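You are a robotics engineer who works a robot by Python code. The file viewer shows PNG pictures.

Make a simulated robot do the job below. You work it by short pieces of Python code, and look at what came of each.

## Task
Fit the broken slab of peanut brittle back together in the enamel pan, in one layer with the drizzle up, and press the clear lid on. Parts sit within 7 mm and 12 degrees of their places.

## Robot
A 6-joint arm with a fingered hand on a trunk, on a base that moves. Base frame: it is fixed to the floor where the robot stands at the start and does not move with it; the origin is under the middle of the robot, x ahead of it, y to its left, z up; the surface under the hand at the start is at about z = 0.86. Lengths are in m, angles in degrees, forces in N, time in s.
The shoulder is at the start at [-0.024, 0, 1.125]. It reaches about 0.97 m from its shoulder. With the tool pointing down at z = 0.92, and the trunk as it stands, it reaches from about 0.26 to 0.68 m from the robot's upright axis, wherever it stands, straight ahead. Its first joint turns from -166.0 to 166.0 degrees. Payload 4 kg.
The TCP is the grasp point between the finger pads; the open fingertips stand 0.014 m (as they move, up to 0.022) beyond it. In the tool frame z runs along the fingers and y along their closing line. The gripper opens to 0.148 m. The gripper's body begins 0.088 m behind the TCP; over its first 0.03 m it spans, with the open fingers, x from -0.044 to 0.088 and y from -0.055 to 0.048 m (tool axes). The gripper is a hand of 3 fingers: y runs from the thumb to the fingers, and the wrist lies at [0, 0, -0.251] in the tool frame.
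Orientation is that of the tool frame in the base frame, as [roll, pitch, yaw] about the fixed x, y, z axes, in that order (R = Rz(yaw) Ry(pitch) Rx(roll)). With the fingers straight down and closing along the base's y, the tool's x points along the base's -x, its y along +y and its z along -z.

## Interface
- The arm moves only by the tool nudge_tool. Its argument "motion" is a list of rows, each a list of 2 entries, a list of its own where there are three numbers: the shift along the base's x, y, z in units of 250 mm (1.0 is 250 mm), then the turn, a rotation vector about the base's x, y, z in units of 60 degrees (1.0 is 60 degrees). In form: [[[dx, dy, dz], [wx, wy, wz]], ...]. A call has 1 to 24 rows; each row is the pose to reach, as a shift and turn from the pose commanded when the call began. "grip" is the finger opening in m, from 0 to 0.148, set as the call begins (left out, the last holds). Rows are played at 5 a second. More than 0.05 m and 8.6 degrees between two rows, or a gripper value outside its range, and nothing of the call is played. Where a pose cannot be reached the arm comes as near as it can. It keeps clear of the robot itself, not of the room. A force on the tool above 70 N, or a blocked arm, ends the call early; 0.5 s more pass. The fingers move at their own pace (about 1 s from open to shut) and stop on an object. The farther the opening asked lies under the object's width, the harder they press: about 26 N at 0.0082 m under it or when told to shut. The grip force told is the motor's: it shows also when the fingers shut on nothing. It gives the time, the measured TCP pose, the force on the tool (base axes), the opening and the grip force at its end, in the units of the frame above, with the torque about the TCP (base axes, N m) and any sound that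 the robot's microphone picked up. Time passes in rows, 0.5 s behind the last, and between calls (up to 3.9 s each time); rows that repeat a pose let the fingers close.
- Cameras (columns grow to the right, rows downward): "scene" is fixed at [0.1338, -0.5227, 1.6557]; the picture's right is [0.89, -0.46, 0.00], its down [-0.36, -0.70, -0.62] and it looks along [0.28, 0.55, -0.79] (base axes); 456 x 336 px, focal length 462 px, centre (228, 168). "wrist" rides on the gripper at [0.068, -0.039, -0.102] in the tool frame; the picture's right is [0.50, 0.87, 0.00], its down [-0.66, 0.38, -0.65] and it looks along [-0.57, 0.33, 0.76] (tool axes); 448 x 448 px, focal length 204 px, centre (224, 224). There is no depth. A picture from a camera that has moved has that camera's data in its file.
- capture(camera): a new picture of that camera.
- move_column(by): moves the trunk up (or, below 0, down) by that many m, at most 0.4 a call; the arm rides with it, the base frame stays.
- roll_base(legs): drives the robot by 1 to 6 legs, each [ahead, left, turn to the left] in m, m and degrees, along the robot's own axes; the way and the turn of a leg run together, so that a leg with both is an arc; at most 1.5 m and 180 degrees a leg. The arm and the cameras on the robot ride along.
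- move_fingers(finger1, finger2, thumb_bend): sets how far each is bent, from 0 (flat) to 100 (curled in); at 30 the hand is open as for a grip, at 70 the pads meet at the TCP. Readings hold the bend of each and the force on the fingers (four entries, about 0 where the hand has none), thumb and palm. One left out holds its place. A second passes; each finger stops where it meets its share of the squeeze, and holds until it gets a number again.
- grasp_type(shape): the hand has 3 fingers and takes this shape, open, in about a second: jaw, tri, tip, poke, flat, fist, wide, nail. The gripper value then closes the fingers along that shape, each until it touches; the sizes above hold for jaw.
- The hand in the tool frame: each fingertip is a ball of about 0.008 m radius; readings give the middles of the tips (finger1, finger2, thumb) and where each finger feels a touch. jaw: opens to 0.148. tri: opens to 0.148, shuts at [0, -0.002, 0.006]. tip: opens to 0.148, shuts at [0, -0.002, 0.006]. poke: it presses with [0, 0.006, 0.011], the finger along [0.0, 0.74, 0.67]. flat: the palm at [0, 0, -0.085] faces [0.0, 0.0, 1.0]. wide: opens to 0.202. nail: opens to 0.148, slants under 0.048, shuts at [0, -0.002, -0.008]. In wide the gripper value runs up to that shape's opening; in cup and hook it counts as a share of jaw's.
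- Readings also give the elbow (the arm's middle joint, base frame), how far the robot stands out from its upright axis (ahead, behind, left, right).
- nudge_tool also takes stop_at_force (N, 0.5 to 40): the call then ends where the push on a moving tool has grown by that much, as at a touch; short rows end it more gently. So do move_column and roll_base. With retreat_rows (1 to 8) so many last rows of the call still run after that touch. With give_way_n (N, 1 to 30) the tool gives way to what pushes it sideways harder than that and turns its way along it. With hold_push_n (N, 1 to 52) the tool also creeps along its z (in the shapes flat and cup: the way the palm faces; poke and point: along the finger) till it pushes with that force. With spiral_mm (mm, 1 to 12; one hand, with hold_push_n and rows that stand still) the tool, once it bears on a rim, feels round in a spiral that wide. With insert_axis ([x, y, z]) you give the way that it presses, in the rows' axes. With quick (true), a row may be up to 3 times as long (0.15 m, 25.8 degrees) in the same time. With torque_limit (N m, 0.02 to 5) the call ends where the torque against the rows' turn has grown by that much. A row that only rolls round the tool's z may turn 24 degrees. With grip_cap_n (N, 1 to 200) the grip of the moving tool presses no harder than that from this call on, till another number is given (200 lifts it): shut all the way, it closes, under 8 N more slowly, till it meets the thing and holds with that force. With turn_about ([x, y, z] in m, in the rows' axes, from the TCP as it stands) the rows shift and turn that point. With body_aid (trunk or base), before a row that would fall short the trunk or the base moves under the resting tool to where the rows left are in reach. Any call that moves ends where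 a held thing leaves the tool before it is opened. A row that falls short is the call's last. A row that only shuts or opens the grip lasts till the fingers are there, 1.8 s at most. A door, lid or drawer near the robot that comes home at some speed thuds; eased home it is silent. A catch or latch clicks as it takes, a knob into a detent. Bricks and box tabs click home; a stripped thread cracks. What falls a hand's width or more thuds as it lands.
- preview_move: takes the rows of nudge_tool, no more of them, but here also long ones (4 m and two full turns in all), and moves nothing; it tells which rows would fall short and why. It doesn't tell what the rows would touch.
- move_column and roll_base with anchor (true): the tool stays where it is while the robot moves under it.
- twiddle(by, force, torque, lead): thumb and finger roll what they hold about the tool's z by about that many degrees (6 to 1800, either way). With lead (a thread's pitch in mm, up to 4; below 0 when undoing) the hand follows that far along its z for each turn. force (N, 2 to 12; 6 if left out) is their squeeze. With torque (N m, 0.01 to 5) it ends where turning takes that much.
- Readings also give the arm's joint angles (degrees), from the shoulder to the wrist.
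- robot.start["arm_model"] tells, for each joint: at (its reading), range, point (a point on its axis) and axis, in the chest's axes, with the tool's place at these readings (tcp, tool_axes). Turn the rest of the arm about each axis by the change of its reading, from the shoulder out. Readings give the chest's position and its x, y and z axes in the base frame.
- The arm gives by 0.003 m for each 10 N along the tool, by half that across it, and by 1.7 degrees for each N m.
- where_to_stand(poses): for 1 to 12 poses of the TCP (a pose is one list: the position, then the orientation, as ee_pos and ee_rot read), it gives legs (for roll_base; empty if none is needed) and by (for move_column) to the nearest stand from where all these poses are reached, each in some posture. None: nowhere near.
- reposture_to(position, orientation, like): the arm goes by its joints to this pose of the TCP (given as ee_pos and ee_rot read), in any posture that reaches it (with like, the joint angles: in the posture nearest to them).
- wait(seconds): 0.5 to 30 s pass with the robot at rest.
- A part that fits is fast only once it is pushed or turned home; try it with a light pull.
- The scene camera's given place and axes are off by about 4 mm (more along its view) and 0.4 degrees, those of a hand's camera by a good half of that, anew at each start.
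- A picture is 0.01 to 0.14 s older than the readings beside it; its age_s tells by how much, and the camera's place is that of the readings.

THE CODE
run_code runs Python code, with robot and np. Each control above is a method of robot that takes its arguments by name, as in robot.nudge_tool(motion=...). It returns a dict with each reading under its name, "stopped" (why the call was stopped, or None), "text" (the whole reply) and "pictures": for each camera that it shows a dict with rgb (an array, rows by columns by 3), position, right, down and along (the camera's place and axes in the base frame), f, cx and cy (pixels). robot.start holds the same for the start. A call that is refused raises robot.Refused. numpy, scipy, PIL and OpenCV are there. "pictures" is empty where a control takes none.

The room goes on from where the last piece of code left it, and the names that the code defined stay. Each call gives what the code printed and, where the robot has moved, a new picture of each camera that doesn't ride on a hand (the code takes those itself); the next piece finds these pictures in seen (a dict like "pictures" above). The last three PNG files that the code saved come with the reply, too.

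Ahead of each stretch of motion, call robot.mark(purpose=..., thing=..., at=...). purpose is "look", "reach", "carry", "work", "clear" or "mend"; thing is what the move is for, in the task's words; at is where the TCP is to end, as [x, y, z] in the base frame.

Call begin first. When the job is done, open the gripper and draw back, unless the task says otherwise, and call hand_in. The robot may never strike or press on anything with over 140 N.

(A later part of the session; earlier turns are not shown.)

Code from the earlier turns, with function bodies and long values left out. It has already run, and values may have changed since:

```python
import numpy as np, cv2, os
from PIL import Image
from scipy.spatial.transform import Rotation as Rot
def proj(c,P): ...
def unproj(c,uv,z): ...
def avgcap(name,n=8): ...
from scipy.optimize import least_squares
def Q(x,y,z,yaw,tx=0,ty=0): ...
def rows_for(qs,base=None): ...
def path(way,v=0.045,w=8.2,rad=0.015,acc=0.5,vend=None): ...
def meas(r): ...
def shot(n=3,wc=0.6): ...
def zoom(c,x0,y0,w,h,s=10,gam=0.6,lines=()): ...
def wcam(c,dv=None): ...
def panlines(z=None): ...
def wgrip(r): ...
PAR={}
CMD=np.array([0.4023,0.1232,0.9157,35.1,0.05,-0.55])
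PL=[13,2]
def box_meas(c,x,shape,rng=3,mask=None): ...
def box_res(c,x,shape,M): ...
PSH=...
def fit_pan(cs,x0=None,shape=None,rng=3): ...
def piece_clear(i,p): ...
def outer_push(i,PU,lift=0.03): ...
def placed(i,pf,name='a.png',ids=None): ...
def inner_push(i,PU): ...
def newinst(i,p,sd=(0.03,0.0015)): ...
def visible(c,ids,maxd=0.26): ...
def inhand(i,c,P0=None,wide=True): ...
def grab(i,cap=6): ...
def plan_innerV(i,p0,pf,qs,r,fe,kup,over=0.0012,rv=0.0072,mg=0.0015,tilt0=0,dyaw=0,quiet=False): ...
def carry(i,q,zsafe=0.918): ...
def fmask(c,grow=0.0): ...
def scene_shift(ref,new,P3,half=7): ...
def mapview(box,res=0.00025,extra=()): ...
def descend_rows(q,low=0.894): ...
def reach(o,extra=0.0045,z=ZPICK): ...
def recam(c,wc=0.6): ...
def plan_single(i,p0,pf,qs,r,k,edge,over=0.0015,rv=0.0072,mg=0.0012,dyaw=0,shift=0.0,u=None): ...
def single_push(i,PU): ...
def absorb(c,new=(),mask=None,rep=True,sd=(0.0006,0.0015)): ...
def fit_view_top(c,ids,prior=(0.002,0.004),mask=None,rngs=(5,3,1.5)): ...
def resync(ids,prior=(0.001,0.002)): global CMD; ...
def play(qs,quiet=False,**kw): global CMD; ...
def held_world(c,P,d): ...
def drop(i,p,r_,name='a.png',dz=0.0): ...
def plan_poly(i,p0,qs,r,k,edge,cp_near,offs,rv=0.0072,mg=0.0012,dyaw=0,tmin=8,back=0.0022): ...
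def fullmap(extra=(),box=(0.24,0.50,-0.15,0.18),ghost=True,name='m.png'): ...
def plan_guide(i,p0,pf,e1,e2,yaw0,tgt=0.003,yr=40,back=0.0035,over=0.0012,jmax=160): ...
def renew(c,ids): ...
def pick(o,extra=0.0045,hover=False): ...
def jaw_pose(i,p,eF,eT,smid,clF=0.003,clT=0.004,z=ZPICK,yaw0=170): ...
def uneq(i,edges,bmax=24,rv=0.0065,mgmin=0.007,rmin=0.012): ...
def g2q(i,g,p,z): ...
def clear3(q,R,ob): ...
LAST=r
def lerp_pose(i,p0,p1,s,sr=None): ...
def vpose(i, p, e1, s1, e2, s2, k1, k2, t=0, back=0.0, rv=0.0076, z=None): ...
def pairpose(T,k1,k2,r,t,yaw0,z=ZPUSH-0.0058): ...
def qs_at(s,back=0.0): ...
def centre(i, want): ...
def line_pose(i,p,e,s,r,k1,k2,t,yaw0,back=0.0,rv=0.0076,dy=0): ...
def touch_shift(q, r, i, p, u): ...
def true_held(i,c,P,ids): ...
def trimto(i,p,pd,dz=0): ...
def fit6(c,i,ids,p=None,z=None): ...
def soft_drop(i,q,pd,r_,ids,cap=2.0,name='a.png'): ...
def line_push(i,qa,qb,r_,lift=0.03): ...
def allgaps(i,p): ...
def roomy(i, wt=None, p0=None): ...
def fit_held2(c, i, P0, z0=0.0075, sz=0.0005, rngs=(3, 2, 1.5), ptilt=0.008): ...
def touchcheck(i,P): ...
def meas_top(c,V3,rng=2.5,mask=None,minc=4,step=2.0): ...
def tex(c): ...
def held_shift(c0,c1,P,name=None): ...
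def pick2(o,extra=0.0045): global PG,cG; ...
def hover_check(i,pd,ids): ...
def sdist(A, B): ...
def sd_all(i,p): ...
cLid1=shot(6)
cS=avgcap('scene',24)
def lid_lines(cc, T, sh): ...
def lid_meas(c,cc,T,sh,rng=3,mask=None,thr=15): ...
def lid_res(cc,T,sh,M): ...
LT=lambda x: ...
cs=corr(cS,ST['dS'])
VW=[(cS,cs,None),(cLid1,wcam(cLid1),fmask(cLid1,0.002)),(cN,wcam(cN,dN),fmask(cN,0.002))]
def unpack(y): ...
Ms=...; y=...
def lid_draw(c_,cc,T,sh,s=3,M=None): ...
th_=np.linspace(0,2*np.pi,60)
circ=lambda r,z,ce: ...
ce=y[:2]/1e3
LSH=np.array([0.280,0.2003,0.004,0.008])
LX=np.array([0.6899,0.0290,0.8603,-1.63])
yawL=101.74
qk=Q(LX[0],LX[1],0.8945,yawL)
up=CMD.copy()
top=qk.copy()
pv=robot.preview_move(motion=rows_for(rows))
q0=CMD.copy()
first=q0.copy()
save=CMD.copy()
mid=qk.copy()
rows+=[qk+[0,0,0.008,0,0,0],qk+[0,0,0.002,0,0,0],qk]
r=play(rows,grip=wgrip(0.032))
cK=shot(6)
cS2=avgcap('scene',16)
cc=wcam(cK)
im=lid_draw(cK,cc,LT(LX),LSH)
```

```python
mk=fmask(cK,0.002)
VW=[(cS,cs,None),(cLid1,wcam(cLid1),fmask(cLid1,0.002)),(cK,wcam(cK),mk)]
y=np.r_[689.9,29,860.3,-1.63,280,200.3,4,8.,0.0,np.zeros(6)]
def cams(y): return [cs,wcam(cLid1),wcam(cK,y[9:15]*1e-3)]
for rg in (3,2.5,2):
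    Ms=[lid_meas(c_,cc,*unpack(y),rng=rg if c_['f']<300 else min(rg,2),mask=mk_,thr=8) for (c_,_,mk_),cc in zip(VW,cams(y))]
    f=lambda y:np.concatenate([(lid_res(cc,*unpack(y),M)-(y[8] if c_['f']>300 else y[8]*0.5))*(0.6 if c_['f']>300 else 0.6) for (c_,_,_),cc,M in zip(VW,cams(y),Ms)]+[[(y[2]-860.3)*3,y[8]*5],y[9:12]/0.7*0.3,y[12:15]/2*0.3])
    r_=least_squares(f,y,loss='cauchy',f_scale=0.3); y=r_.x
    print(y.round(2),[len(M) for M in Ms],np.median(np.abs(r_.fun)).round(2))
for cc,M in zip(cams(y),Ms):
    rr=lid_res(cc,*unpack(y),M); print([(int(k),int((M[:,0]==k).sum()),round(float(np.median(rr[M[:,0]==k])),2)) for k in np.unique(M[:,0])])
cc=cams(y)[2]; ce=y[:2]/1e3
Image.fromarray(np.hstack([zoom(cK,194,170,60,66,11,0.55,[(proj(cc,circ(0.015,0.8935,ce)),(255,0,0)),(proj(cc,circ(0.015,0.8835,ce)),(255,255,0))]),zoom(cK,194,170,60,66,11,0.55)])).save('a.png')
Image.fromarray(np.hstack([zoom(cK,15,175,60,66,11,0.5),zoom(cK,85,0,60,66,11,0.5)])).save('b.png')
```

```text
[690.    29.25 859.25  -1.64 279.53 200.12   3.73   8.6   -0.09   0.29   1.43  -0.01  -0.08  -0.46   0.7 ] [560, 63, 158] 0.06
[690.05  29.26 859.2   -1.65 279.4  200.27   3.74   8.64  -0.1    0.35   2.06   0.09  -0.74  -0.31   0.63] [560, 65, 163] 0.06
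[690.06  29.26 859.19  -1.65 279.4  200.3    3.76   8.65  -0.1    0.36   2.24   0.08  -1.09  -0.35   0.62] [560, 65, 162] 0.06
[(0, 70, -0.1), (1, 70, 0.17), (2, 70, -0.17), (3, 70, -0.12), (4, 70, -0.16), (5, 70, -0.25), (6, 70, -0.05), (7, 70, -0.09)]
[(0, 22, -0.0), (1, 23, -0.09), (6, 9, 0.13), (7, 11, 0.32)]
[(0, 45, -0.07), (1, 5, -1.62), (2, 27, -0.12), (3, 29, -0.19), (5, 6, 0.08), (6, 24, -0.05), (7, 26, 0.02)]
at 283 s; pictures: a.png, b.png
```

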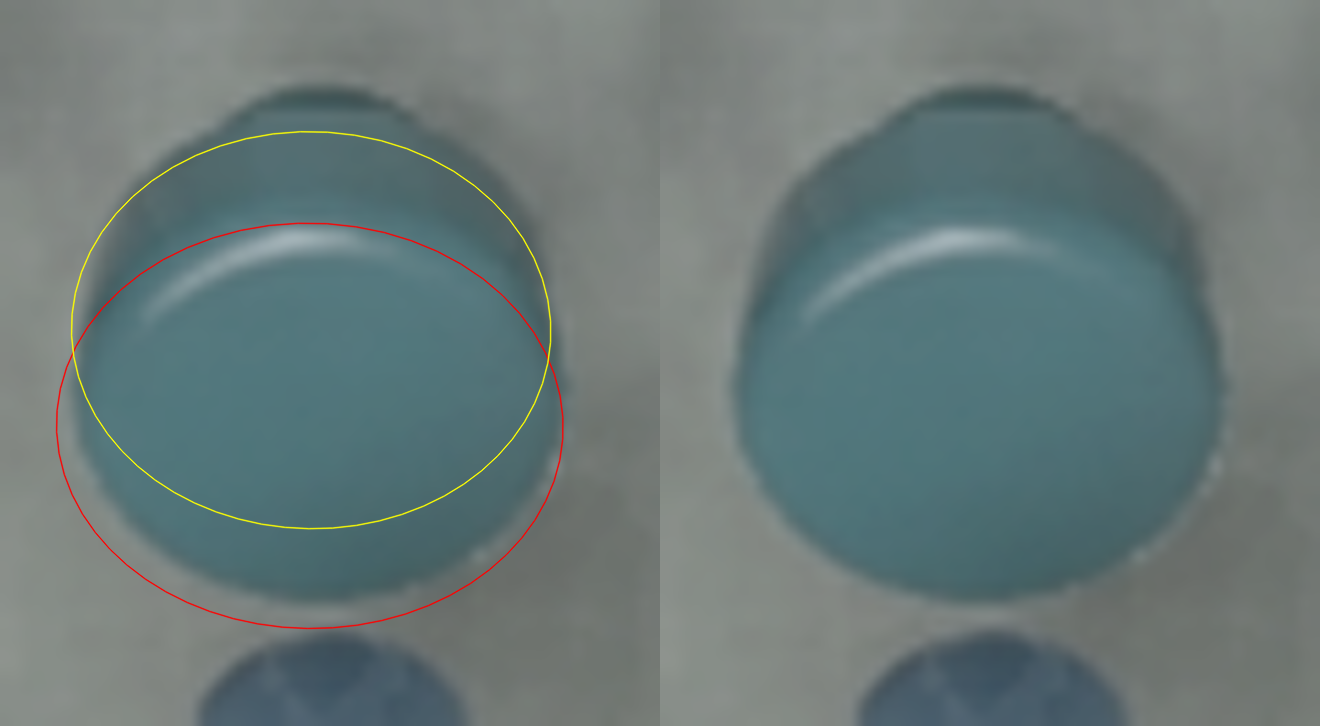

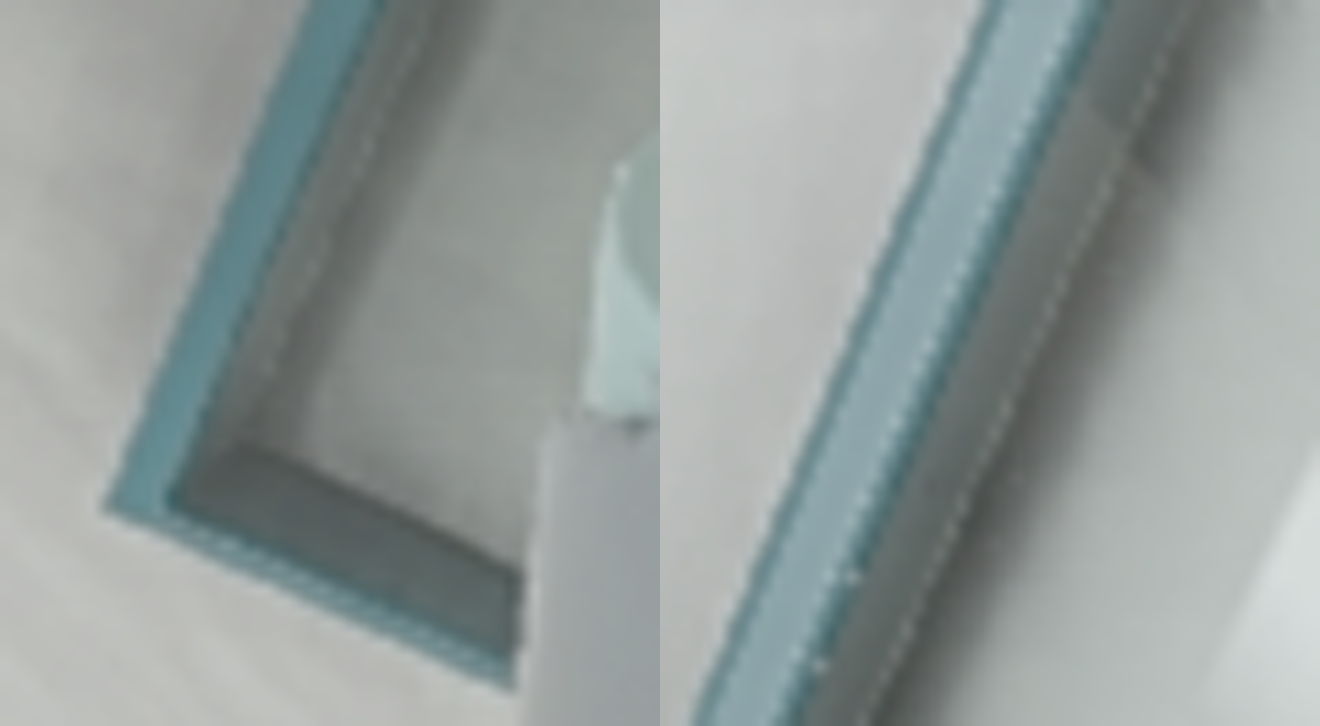

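```python
from scipy.spatial import ConvexHull
def hull_d(pts,uv):
    H=ConvexHull(pts); return (uv@H.equations[:,:2].T+H.equations[:,2]).max(1)
def knob_d(cc,k,uv):
    ce=k[:2]/1e3; r_,zt,zb,rs,zp=k[2:7]/1e3; b=0.0012
    head=np.vstack([circ(r_-b*(1-np.cos(a)),zt-b+b*np.sin(a),ce) for a in (0,0.5,1.0,1.57)]+[circ(r_-b*(1-np.cos(a)),zb+b-b*np.sin(a),ce) for a in (0,0.5,1.0,1.57)])
    stem=np.vstack([circ(rs,zb,ce),circ(rs,zp,ce)])
    return np.minimum(hull_d(proj(cc,head),uv),hull_d(proj(cc,stem),uv))
def contour(c_,c0,r0,r1,n=90):
    I=c_['rgb'][...,0].astype(np.float32); out=[]
    for a in np.linspace(0,2*np.pi,n,endpoint=False):
        ds=np.arange(r0,r1,0.1); d=np.array([np.cos(a),np.sin(a)]); P=(c0+ds[:,None]*d).astype(np.float32)-.5
        pr=cv2.remap(I,P[None,:,0],P[None,:,1],cv2.INTER_CUBIC)[0]; g=pr[10:]-pr[:-10]; j=g.argmax(); out.append(c0+d*ds[5:-5][j])
    return np.array(out)
Cw=contour(cK,np.array([223.,202.]),17,27.5); Cs=contour(cS,np.array([334.5,121.]),4,10,50)
ccw=wcam(cK,y[9:15]*1e-3)
k=np.array([690.06,29.26,15,892,880,8,868.])
r_=least_squares(lambda k:np.r_[knob_d(ccw,k,Cw),knob_d(cs,k,Cs),(k[:2]-y[:2])*0.5,(k[6]-868)*0.3],k,loss='cauchy',f_scale=0.3,diff_step=1e-4); k=r_.x; print(k.round(2),np.median(np.abs(r_.fun)))
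print('camera-frame offset of knob from commanded TCP',(k[:2]-y[9:11]-CMD[:2]*1e3).round(2), 'meas',meas(LAST).round(4))
```

```text
[690.18  29.9   14.65 892.47 879.63   9.25 868.05] 0.14009292518730376
camera-frame offset of knob from commanded TCP [-0.08 -1.34] meas [  0.6896   0.0294   0.8952 101.9     -0.0979  -0.0206]
at 283 s; pictures: none, as the robot has not moved
```

```python
qg=Q(0.6899,0.0286,0.8915,yawL)
robot.mark(purpose='reach',thing='clear lid (knob)',at=[float(x) for x in qg[:3]])
r=play([qg],grip=wgrip(0.027))
r=play([qg]*2,grip=0.0,grip_cap_n=22); print(r['fingertips'],r['moment'])
cLG=shot(6)
Image.fromarray(lid_draw(cLG,wcam(cLG),LT(LX),LSH)).save('a.png')
```

```text
t 284.1 stop None cmd [0.6899, 0.0286, 0.8915, 101.74, 0.0, 0.0] err [0.2, -1.0, -0.4, 0.2, -0.1, -0.1] F [0.0, -0.4, 0.5] w 0.0406 gf 1.6 bend [60.0, 60.0, 59.0] ff [0.1, 0.0, 0.0, 0.0, 0.1, 0.0] j7 -18.5
t 285.2 stop None cmd [0.6899, 0.0286, 0.8915, 101.74, 0.0, 0.0] err [0.5, -0.9, 0.1, 0.1, -0.1, 0.1] F [-0.7, 0.2, 0.5] w 0.0255 gf 15.1 bend [64.0, 64.0, 63.0] ff [14.0, 12.7, 0.1, 0.0, 15.0, 0.1] j7 -18.5
    touch: [[0.0133, 0.007, 0.0058], [-0.0123, 0.0064, 0.0059], [0.0002, -0.0148, 0.0057]]
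[[0.0157, 0.0104, 0.0061], [-0.0169, 0.0095, 0.005], [0.0002, -0.02, 0.0059]] [-0.01, 0.03, 0.01]
at 285 s; pictures: scene, a.png
```

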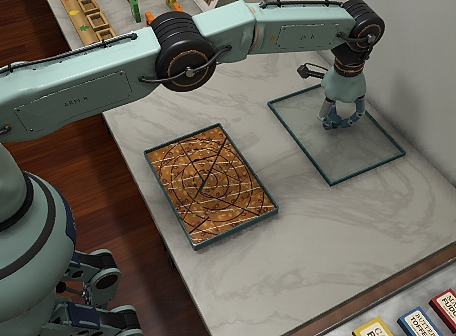

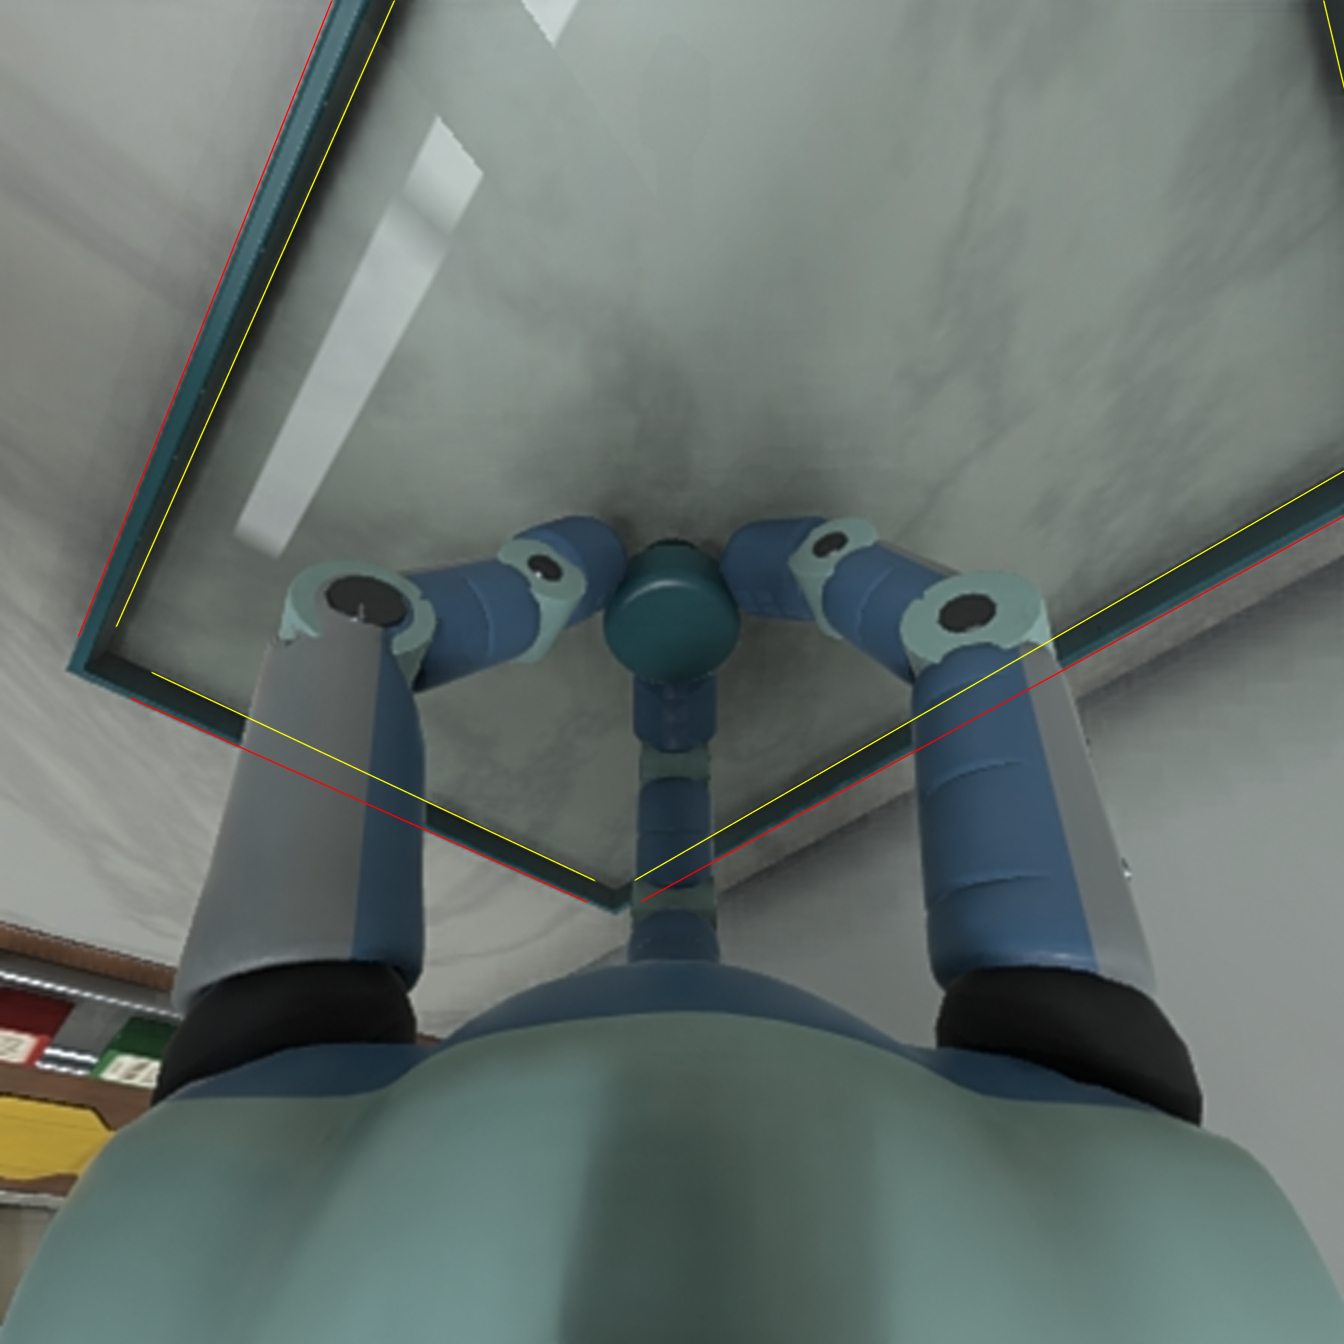

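```python
qh=Q(0.3599,0.0191,0.924,yawL+1.55)
robot.mark(purpose='carry',thing='clear lid',at=[float(x) for x in qh[:3]])
q0=CMD.copy(); a1=q0+[0,0,0.003,0,0,0]; a2=q0+[-0.001,0,0.010,0,0,0]
w1=Q(0.680,0.0283,0.928,yawL); w2=Q(0.60,0.026,0.940,yawL+0.4); w3=qh.copy(); w3[2]=0.937
save=CMD.copy(); CMD[:]=a2; rows=[a1,a2]+path([w1,w2,w3,qh],v=0.04,rad=0.025,acc=0.3); CMD[:]=save
pv=robot.preview_move(motion=rows_for(rows)); print(len(rows),pv['text'][:200])
if pv['text'].startswith('every row'):
    r=play(rows); print(r['fingertips'],r['moment'])
    cH=shot(6); cS3=avgcap('scene',16)
    Th=LT([qh[0],qh[1],qh[2]-0.0312,-0.09])
    Image.fromarray(lid_draw(cH,wcam(cH),Th,LSH)).save('a.png')
    Image.fromarray(lid_draw(cS3,cs,Th,LSH,7)[108*7:257*7,135*7:290*7]).save('b.png')
```

```text
14 every row is in reach
fingertips at the last pose, as now bent (base frame): [[0.366, 0.036, 0.918], [0.373, 0.004, 0.92], [0.34, 0.014, 0.918]]
t 288.5 stop None cmd [0.3599, 0.0191, 0.924, 103.29, 0.0, 0.0] err [-0.4, -0.2, -0.4, 0.1, -0.1, -0.0] F [-0.5, -0.8, -2.0] w 0.0243 gf 21.8 bend [64.0, 65.0, 63.0] ff [19.7, 18.3, 0.0, 0.1, 20.5, 0.0] j7 -29.7
    touch: [[0.0134, 0.0072, 0.0055], [-0.0112, 0.008, 0.0061], [0.0004, -0.0142, 0.0061]]
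[[0.0174, 0.0102, 0.0065], [-0.0166, 0.0102, 0.005], [0.0002, -0.02, 0.0059]] [0.04, 0.03, 0.02]
at 288 s; pictures: scene, a.png, b.png
```

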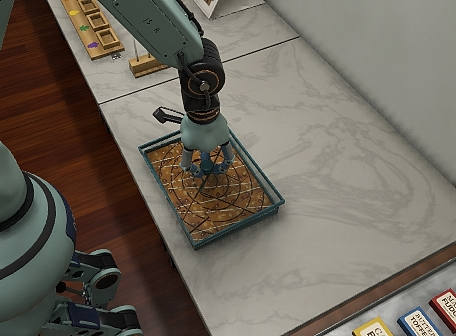

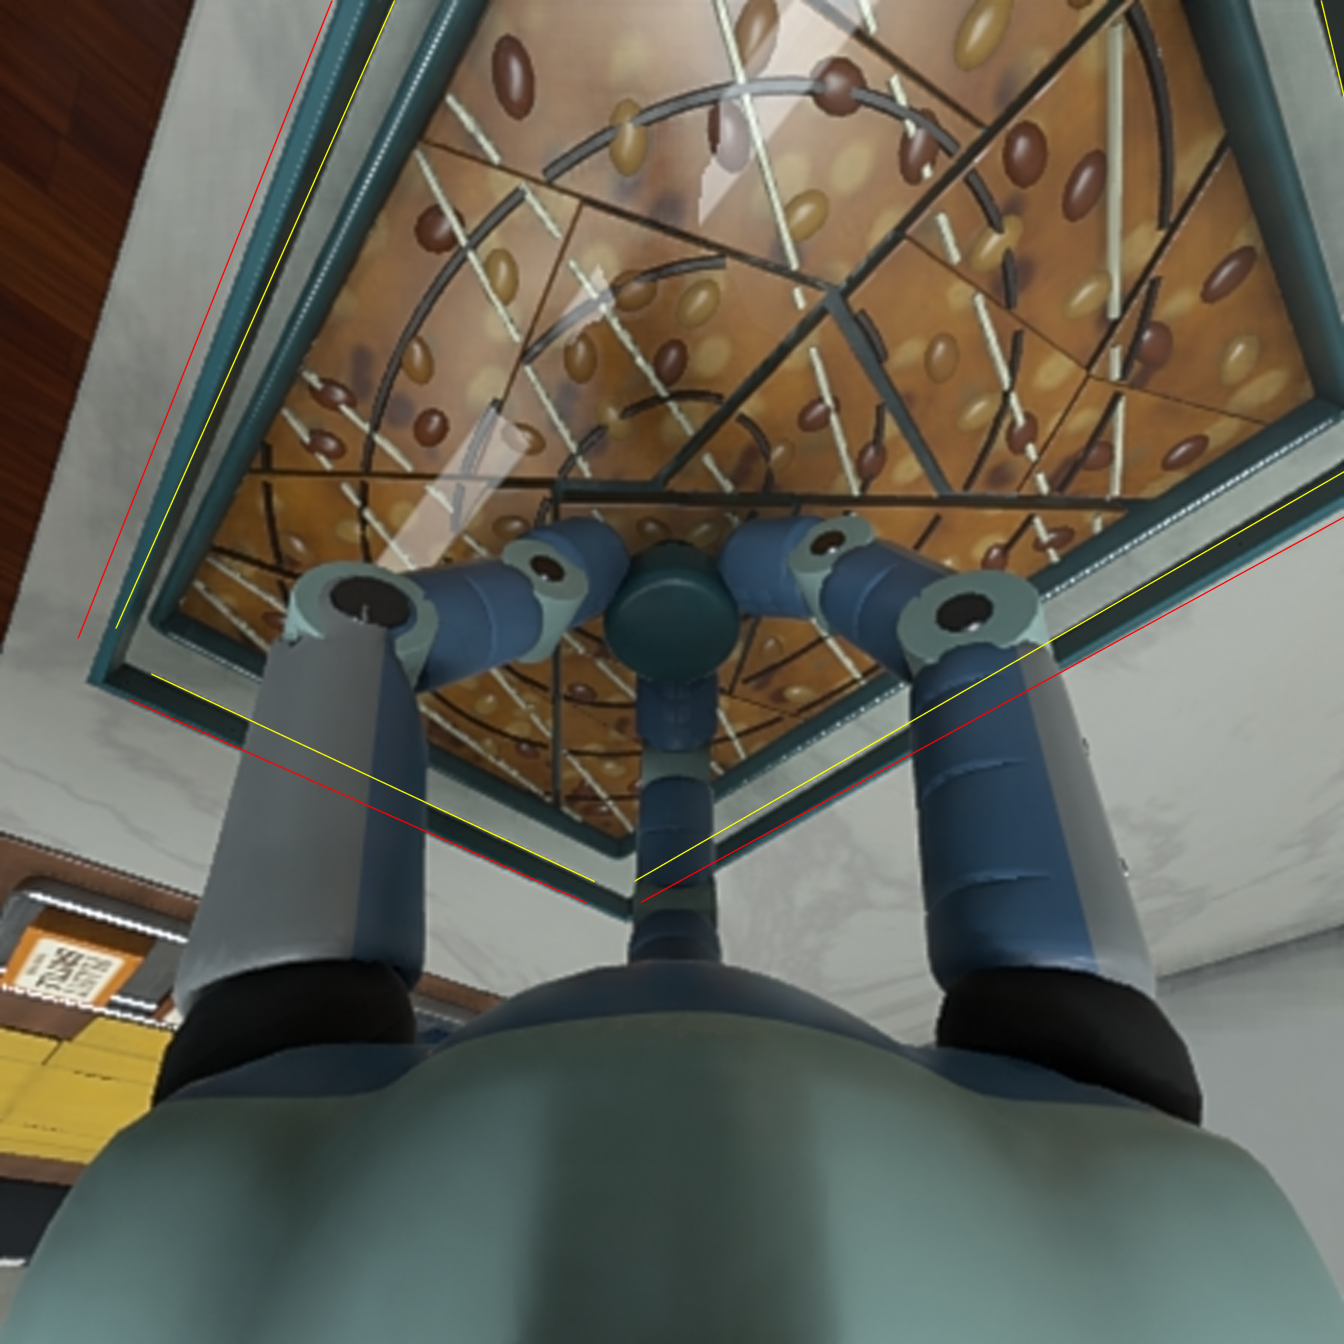

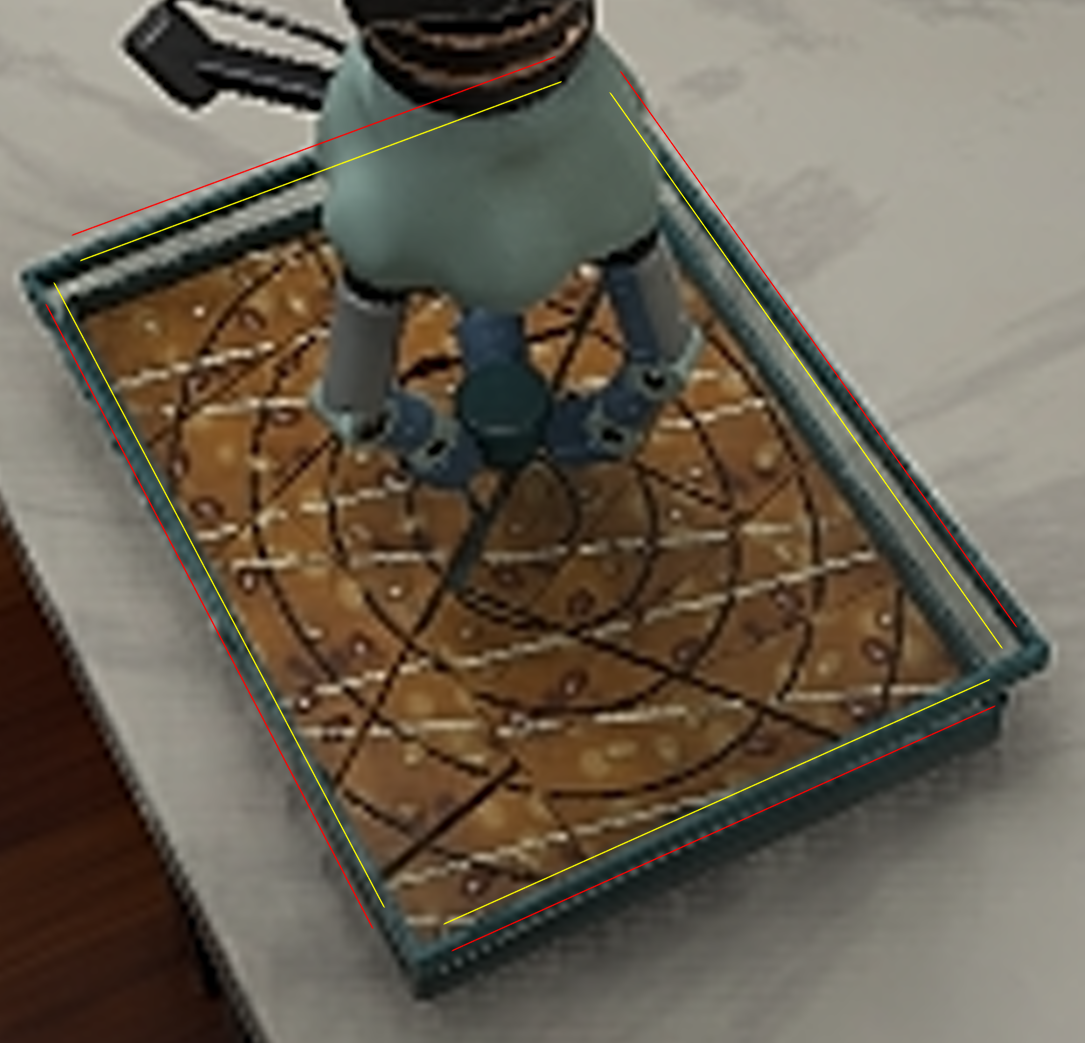

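```python
LSH=np.array([0.2797,0.2002,0.0038,0.0083]); HK=0.0255   # grip height above lid's lower edge
def LT6(x): # x: grip point (mm), yaw, tx, ty (deg)
    R=Rot.from_rotvec(np.radians([x[4],x[5],0]))*Rot.from_euler('z',x[3],degrees=True); return R,x[:3]/1e3-R.apply([0,0,HK])
def lid_fit(views,x0,xp,sp,rngs=(4,3,2,1.5),use=None):
    x=x0.copy()
    for rg in rngs:
        Ms=[]
        for k,(c_,cc,mk_) in enumerate(views):
            M=lid_meas(c_,cc,LT6(x),LSH,rng=rg if c_['f']<300 else min(rg,1.5),mask=mk_,thr=8)
            if use and use[k] is not None: M=M[np.isin(M[:,0],use[k])]
            Ms.append(M)
        r_=least_squares(lambda d:np.concatenate([lid_res(cc,LT6(x+d),LSH,M)*0.7 for (c_,cc,_),M in zip(views,Ms)]+[(x+d-xp)/sp*0.3]),np.zeros(6),loss='cauchy',f_scale=0.3); x=x+r_.x
    sd=np.sqrt(np.diag(np.linalg.inv(r_.jac.T@r_.jac)))*0.5
    print('  lid',x.round(2),'sd',sd.round(2))
    for (c_,cc,_),M in zip(views,Ms):
        rr=lid_res(cc,LT6(x),LSH,M); print('    ',[(int(k),int((M[:,0]==k).sum()),round(float(np.median(rr[M[:,0]==k])),2)) for k in np.unique(M[:,0])])
    return x
xp=np.r_[qg[:2]*1e3,885.8,-1.64,0,0]
xG=lid_fit([(cLG,wcam(cLG),fmask(cLG,0.002))],xp,xp,np.array([1,1,0.5,1,0.05,0.05]),use=[[0,2,3,5,6,7]])
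allids=[j for j in PL]
dH,sd,med=fit_view_top(cH,[0,2,7,10,11,13,15,18,1,3,4],(0.0012,0.002),mask=fmask(cH,0.001),rngs=(3,2,1.5)); print('view',(dH*1e3).round(2),sd,med)
ccH=wcam(cH,dH)
xp=np.r_[qh[:2]*1e3+(xG[:2]-qg[:2]*1e3)+dH[:2]*1e3,qh[2]*1e3-5.7,1.9,0,0]
xH=lid_fit([(cH,ccH,fmask(cH,0.002))],xp,xp,np.array([1,1,1,3,2,2]),use=[[0,2,3,5,6,7]])
smask=np.zeros((336,456),bool); smask[100:175,178:236]=True
xH2=lid_fit([(cH,ccH,fmask(cH,0.002)),(cS3,cs,smask)],xH,xp,np.array([1,1,1,3,2,2]),use=[[0,2,3,5,6,7],[1,2,3,4,5,7]])
im=lid_draw(cH,ccH,LT6(xH2),LSH)
for V3,col,_ in panlines(): cv2.polylines(im,[np.round((proj(ccH,V3)*3-0.5)*16).astype(np.int32)],False,col,1,cv2.LINE_AA,4) if ((V3-ccH['pos'])@ccH['R'][2]).min()>0.02 else None
Image.fromarray(im[:1000]).save('a.png')
Image.fromarray(lid_draw(cS3,cs,LT6(xH2),LSH,7)[108*7:257*7,135*7:290*7]).save('b.png')
```

```text
lid [689.92  27.91 884.9   -1.65  -0.     0.02] sd [0.14 0.39 0.15 0.06 0.06 0.1 ]
     [(0, 44, -0.01), (2, 26, -0.03), (3, 27, 0.0), (6, 24, 0.12), (7, 25, 0.1)]
view [ 0.35 -0.54 -0.56 -0.16  1.77  1.66] [0.21 0.22 0.12 1.25 1.32 0.36] 0.51
  lid [360.3   17.99 916.49   1.7   -0.48  -1.07] sd [0.35 0.44 0.26 0.06 0.08 0.27]
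     [(0, 45, 0.01), (2, 26, 0.01), (3, 28, 0.0), (6, 23, 0.08), (7, 24, 0.08)]
  lid [360.88  17.46 916.87   1.63  -0.35  -0.56] sd [0.24 0.23 0.17 0.06 0.06 0.19]
     [(0, 45, -0.02), (2, 25, 0.15), (3, 28, -0.19), (6, 23, 0.11), (7, 24, 0.06)]
     [(1, 53, 0.25), (2, 52, -0.37), (3, 50, 0.09), (4, 33, 0.06), (5, 32, -0.5), (7, 62, -0.17)]
at 288 s; pictures: a.png, b.png
```

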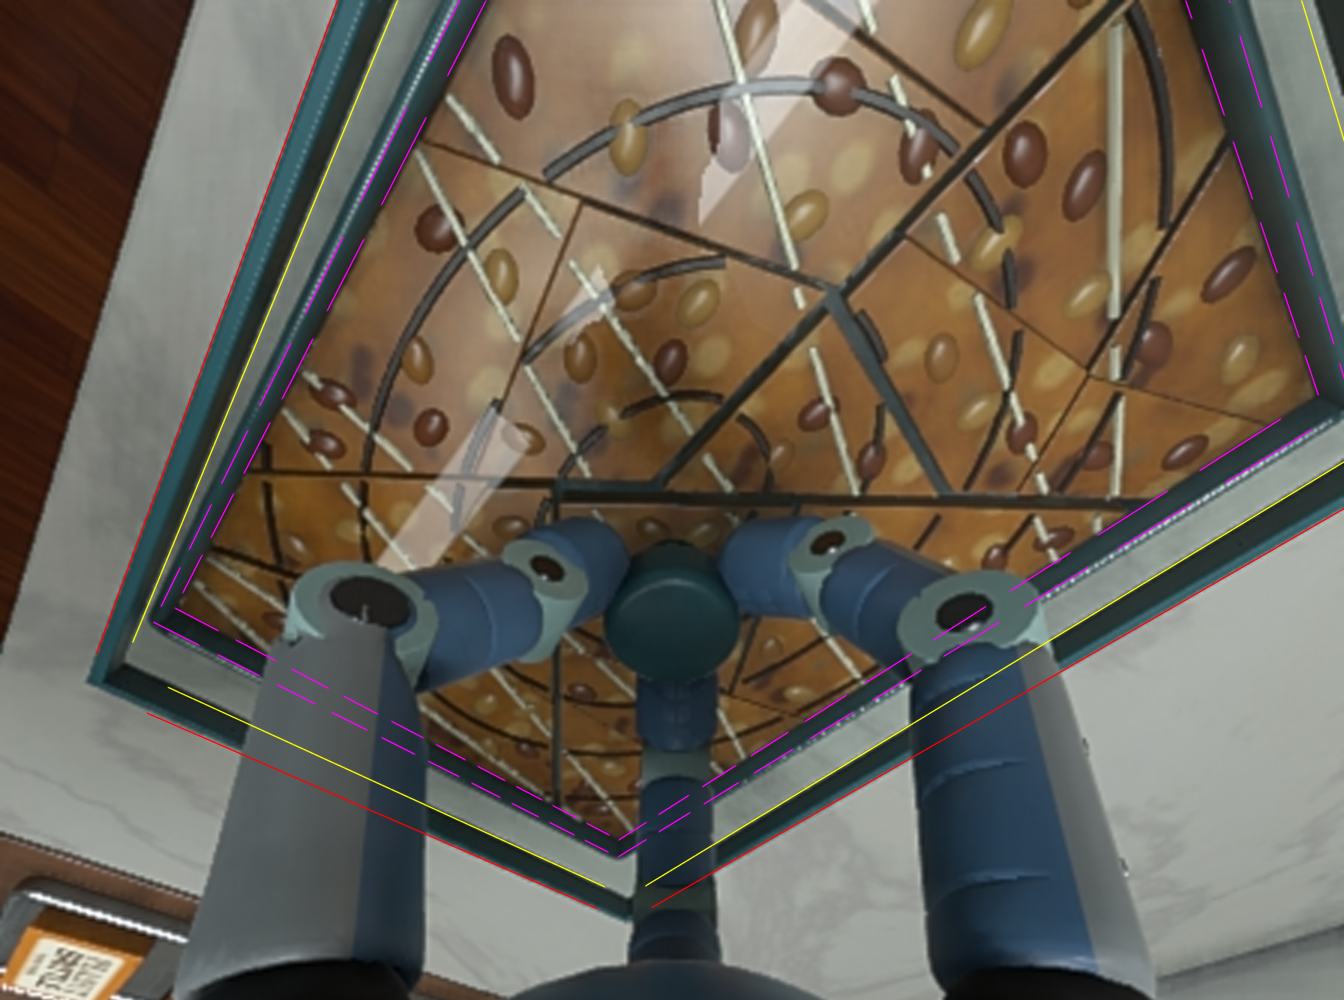

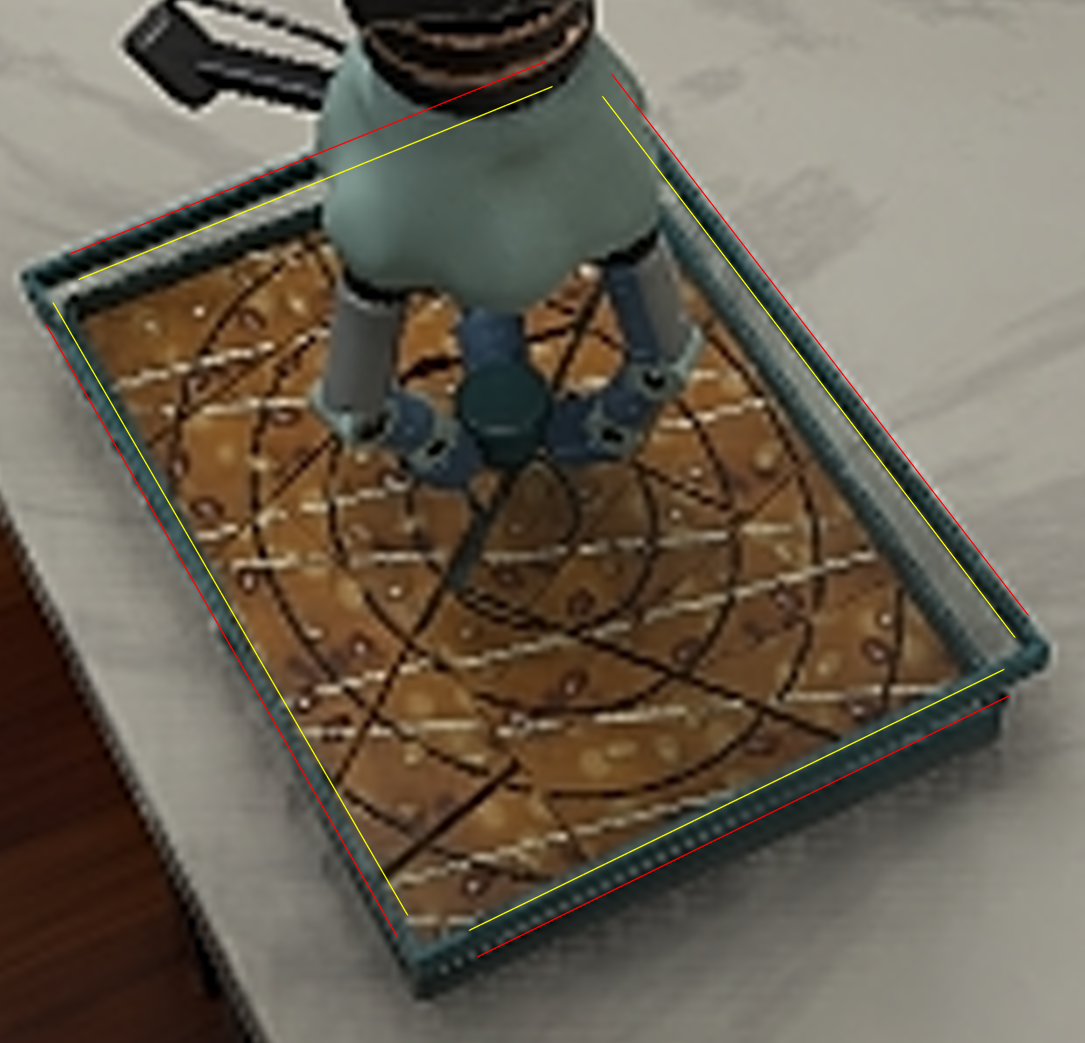

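```python
def pan_in(c_,dv,free=False):
    c2=dict(c_); c2['key']='tmp'; PAR['tmp']=dv
    x=np.array([0.3598,0.0193,-0.002]); sh=PSH.copy()
    for rg in (3,2,1.5):
        M=box_meas(c2,x,sh,rg,mask=fmask(c_,0.002))
        f=lambda y:np.r_[box_res(c2,x+y[:3]*[1e-3,1e-3,5e-3],sh+np.r_[y[3],y[3],0,0,0]*1e-3,M),y[:3]*0.05,y[3]*(0.05 if free else 30)]
        r_=least_squares(f,np.zeros(4),loss='cauchy',f_scale=0.3); x=x+r_.x[:3]*[1e-3,1e-3,5e-3]; sh=sh+np.r_[r_.x[3],r_.x[3],0,0,0]*1e-3
    rr=box_res(c2,x,sh,M); del PAR['tmp']
    print('  pan',(x[:2]*1e3).round(2),np.degrees(x[2]).round(2),(sh[:2]*1e3).round(1),[(int(s),int((M[:,0]==s).sum()),round(float(np.median(rr[M[:,0]==s])),2)) for s in np.unique(M[:,0])]); return x
pH=pan_in(cH,dH); pH=pan_in(cH,dH,True)
print(fit_pan([cS2]))
```

```text
pan [360.2  19.2] 0.08 [271.4 191.4] [(0, 39, -0.01), (1, 13, 0.5), (2, 17, 0.07), (3, 22, 0.48)]
  pan [360.71  18.75] 0.07 [272.4 192.4] [(0, 39, 0.0), (1, 21, 0.06), (2, 17, -0.02), (3, 22, -0.04)]
(array([0.36028184, 0.01956318, 0.00091908]), [60, 57, 60, 60])
at 288 s; pictures: none, as the robot has not moved
```

```python
qb=CMD+np.array([0.0,0.0012,-0.008,-1.6,0.4,0.75])
robot.mark(purpose='carry',thing='clear lid',at=[float(qb[0]),float(qb[1]),0.907])
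q0=CMD.copy(); r=play([q0+(qb-q0)*s for s in (0.35,0.75,1.0)]); print(r['moment'])
def lid_check(name='a.png',x0=None):
    c_=shot(6); s_=avgcap('scene',16)
    d,sd,med=fit_view_top(c_,[0,2,7,10,11,13,15,18,1,3,4],(0.0012,0.002),mask=fmask(c_,0.001),rngs=(3,2,1.5)); print('view',(d*1e3).round(2),med); cc=wcam(c_,d)
    xp=np.r_[CMD[:2]*1e3+[0,-0.7]+d[:2]*1e3,(CMD[2]+d[2])*1e3-6.8,0.07,0,0]
    x=lid_fit([(c_,cc,fmask(c_,0.002))],xp if x0 is None else x0,xp,np.array([1,1,1,3,2,2]),use=[[0,2,6]],rngs=(3,2,1.5))
    Image.fromarray(lid_draw(c_,cc,LT6(x),LSH)[:1000]).save(name)
    Image.fromarray(lid_draw(s_,cs,LT6(x),LSH,7)[108*7:257*7,135*7:290*7]).save('b.png')
    return c_,s_,d,x
cB,sB,dB,xB=lid_check()
Image.fromarray(cv2.resize((255*(cB['rgb']/255.)**0.6).astype(np.uint8),None,fx=3,fy=3,interpolation=cv2.INTER_CUBIC)[:1000]).save('c.png')
```

```text
t 289.5 stop None cmd [0.3599, 0.0203, 0.916, 101.69, 0.4, 0.75] err [0.4, -1.8, 0.9, 0.3, -0.2, 0.1] F [0.4, -0.1, -2.9] w 0.0243 gf 22.0 bend [64.0, 65.0, 63.0] ff [20.1, 18.3, 0.1, 0.0, 21.8, 0.0] j7 -28.7
    touch: [[0.0135, 0.007, 0.0062], [-0.0123, 0.0061, 0.0049], [-0.0005, -0.0152, 0.0059]]
[0.0, -0.01, -0.03]
view [ 0.57 -0.79 -0.22  0.22  1.66  4.21] 0.53
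  lid [360.39  18.84 909.19   0.5   -0.18  -0.46] sd [0.36 0.58 0.27 0.06 0.11 0.28]
     [(0, 45, 0.0), (2, 26, 0.01), (6, 23, 0.01)]
at 289 s; pictures: scene, a.png, b.png, c.png
```

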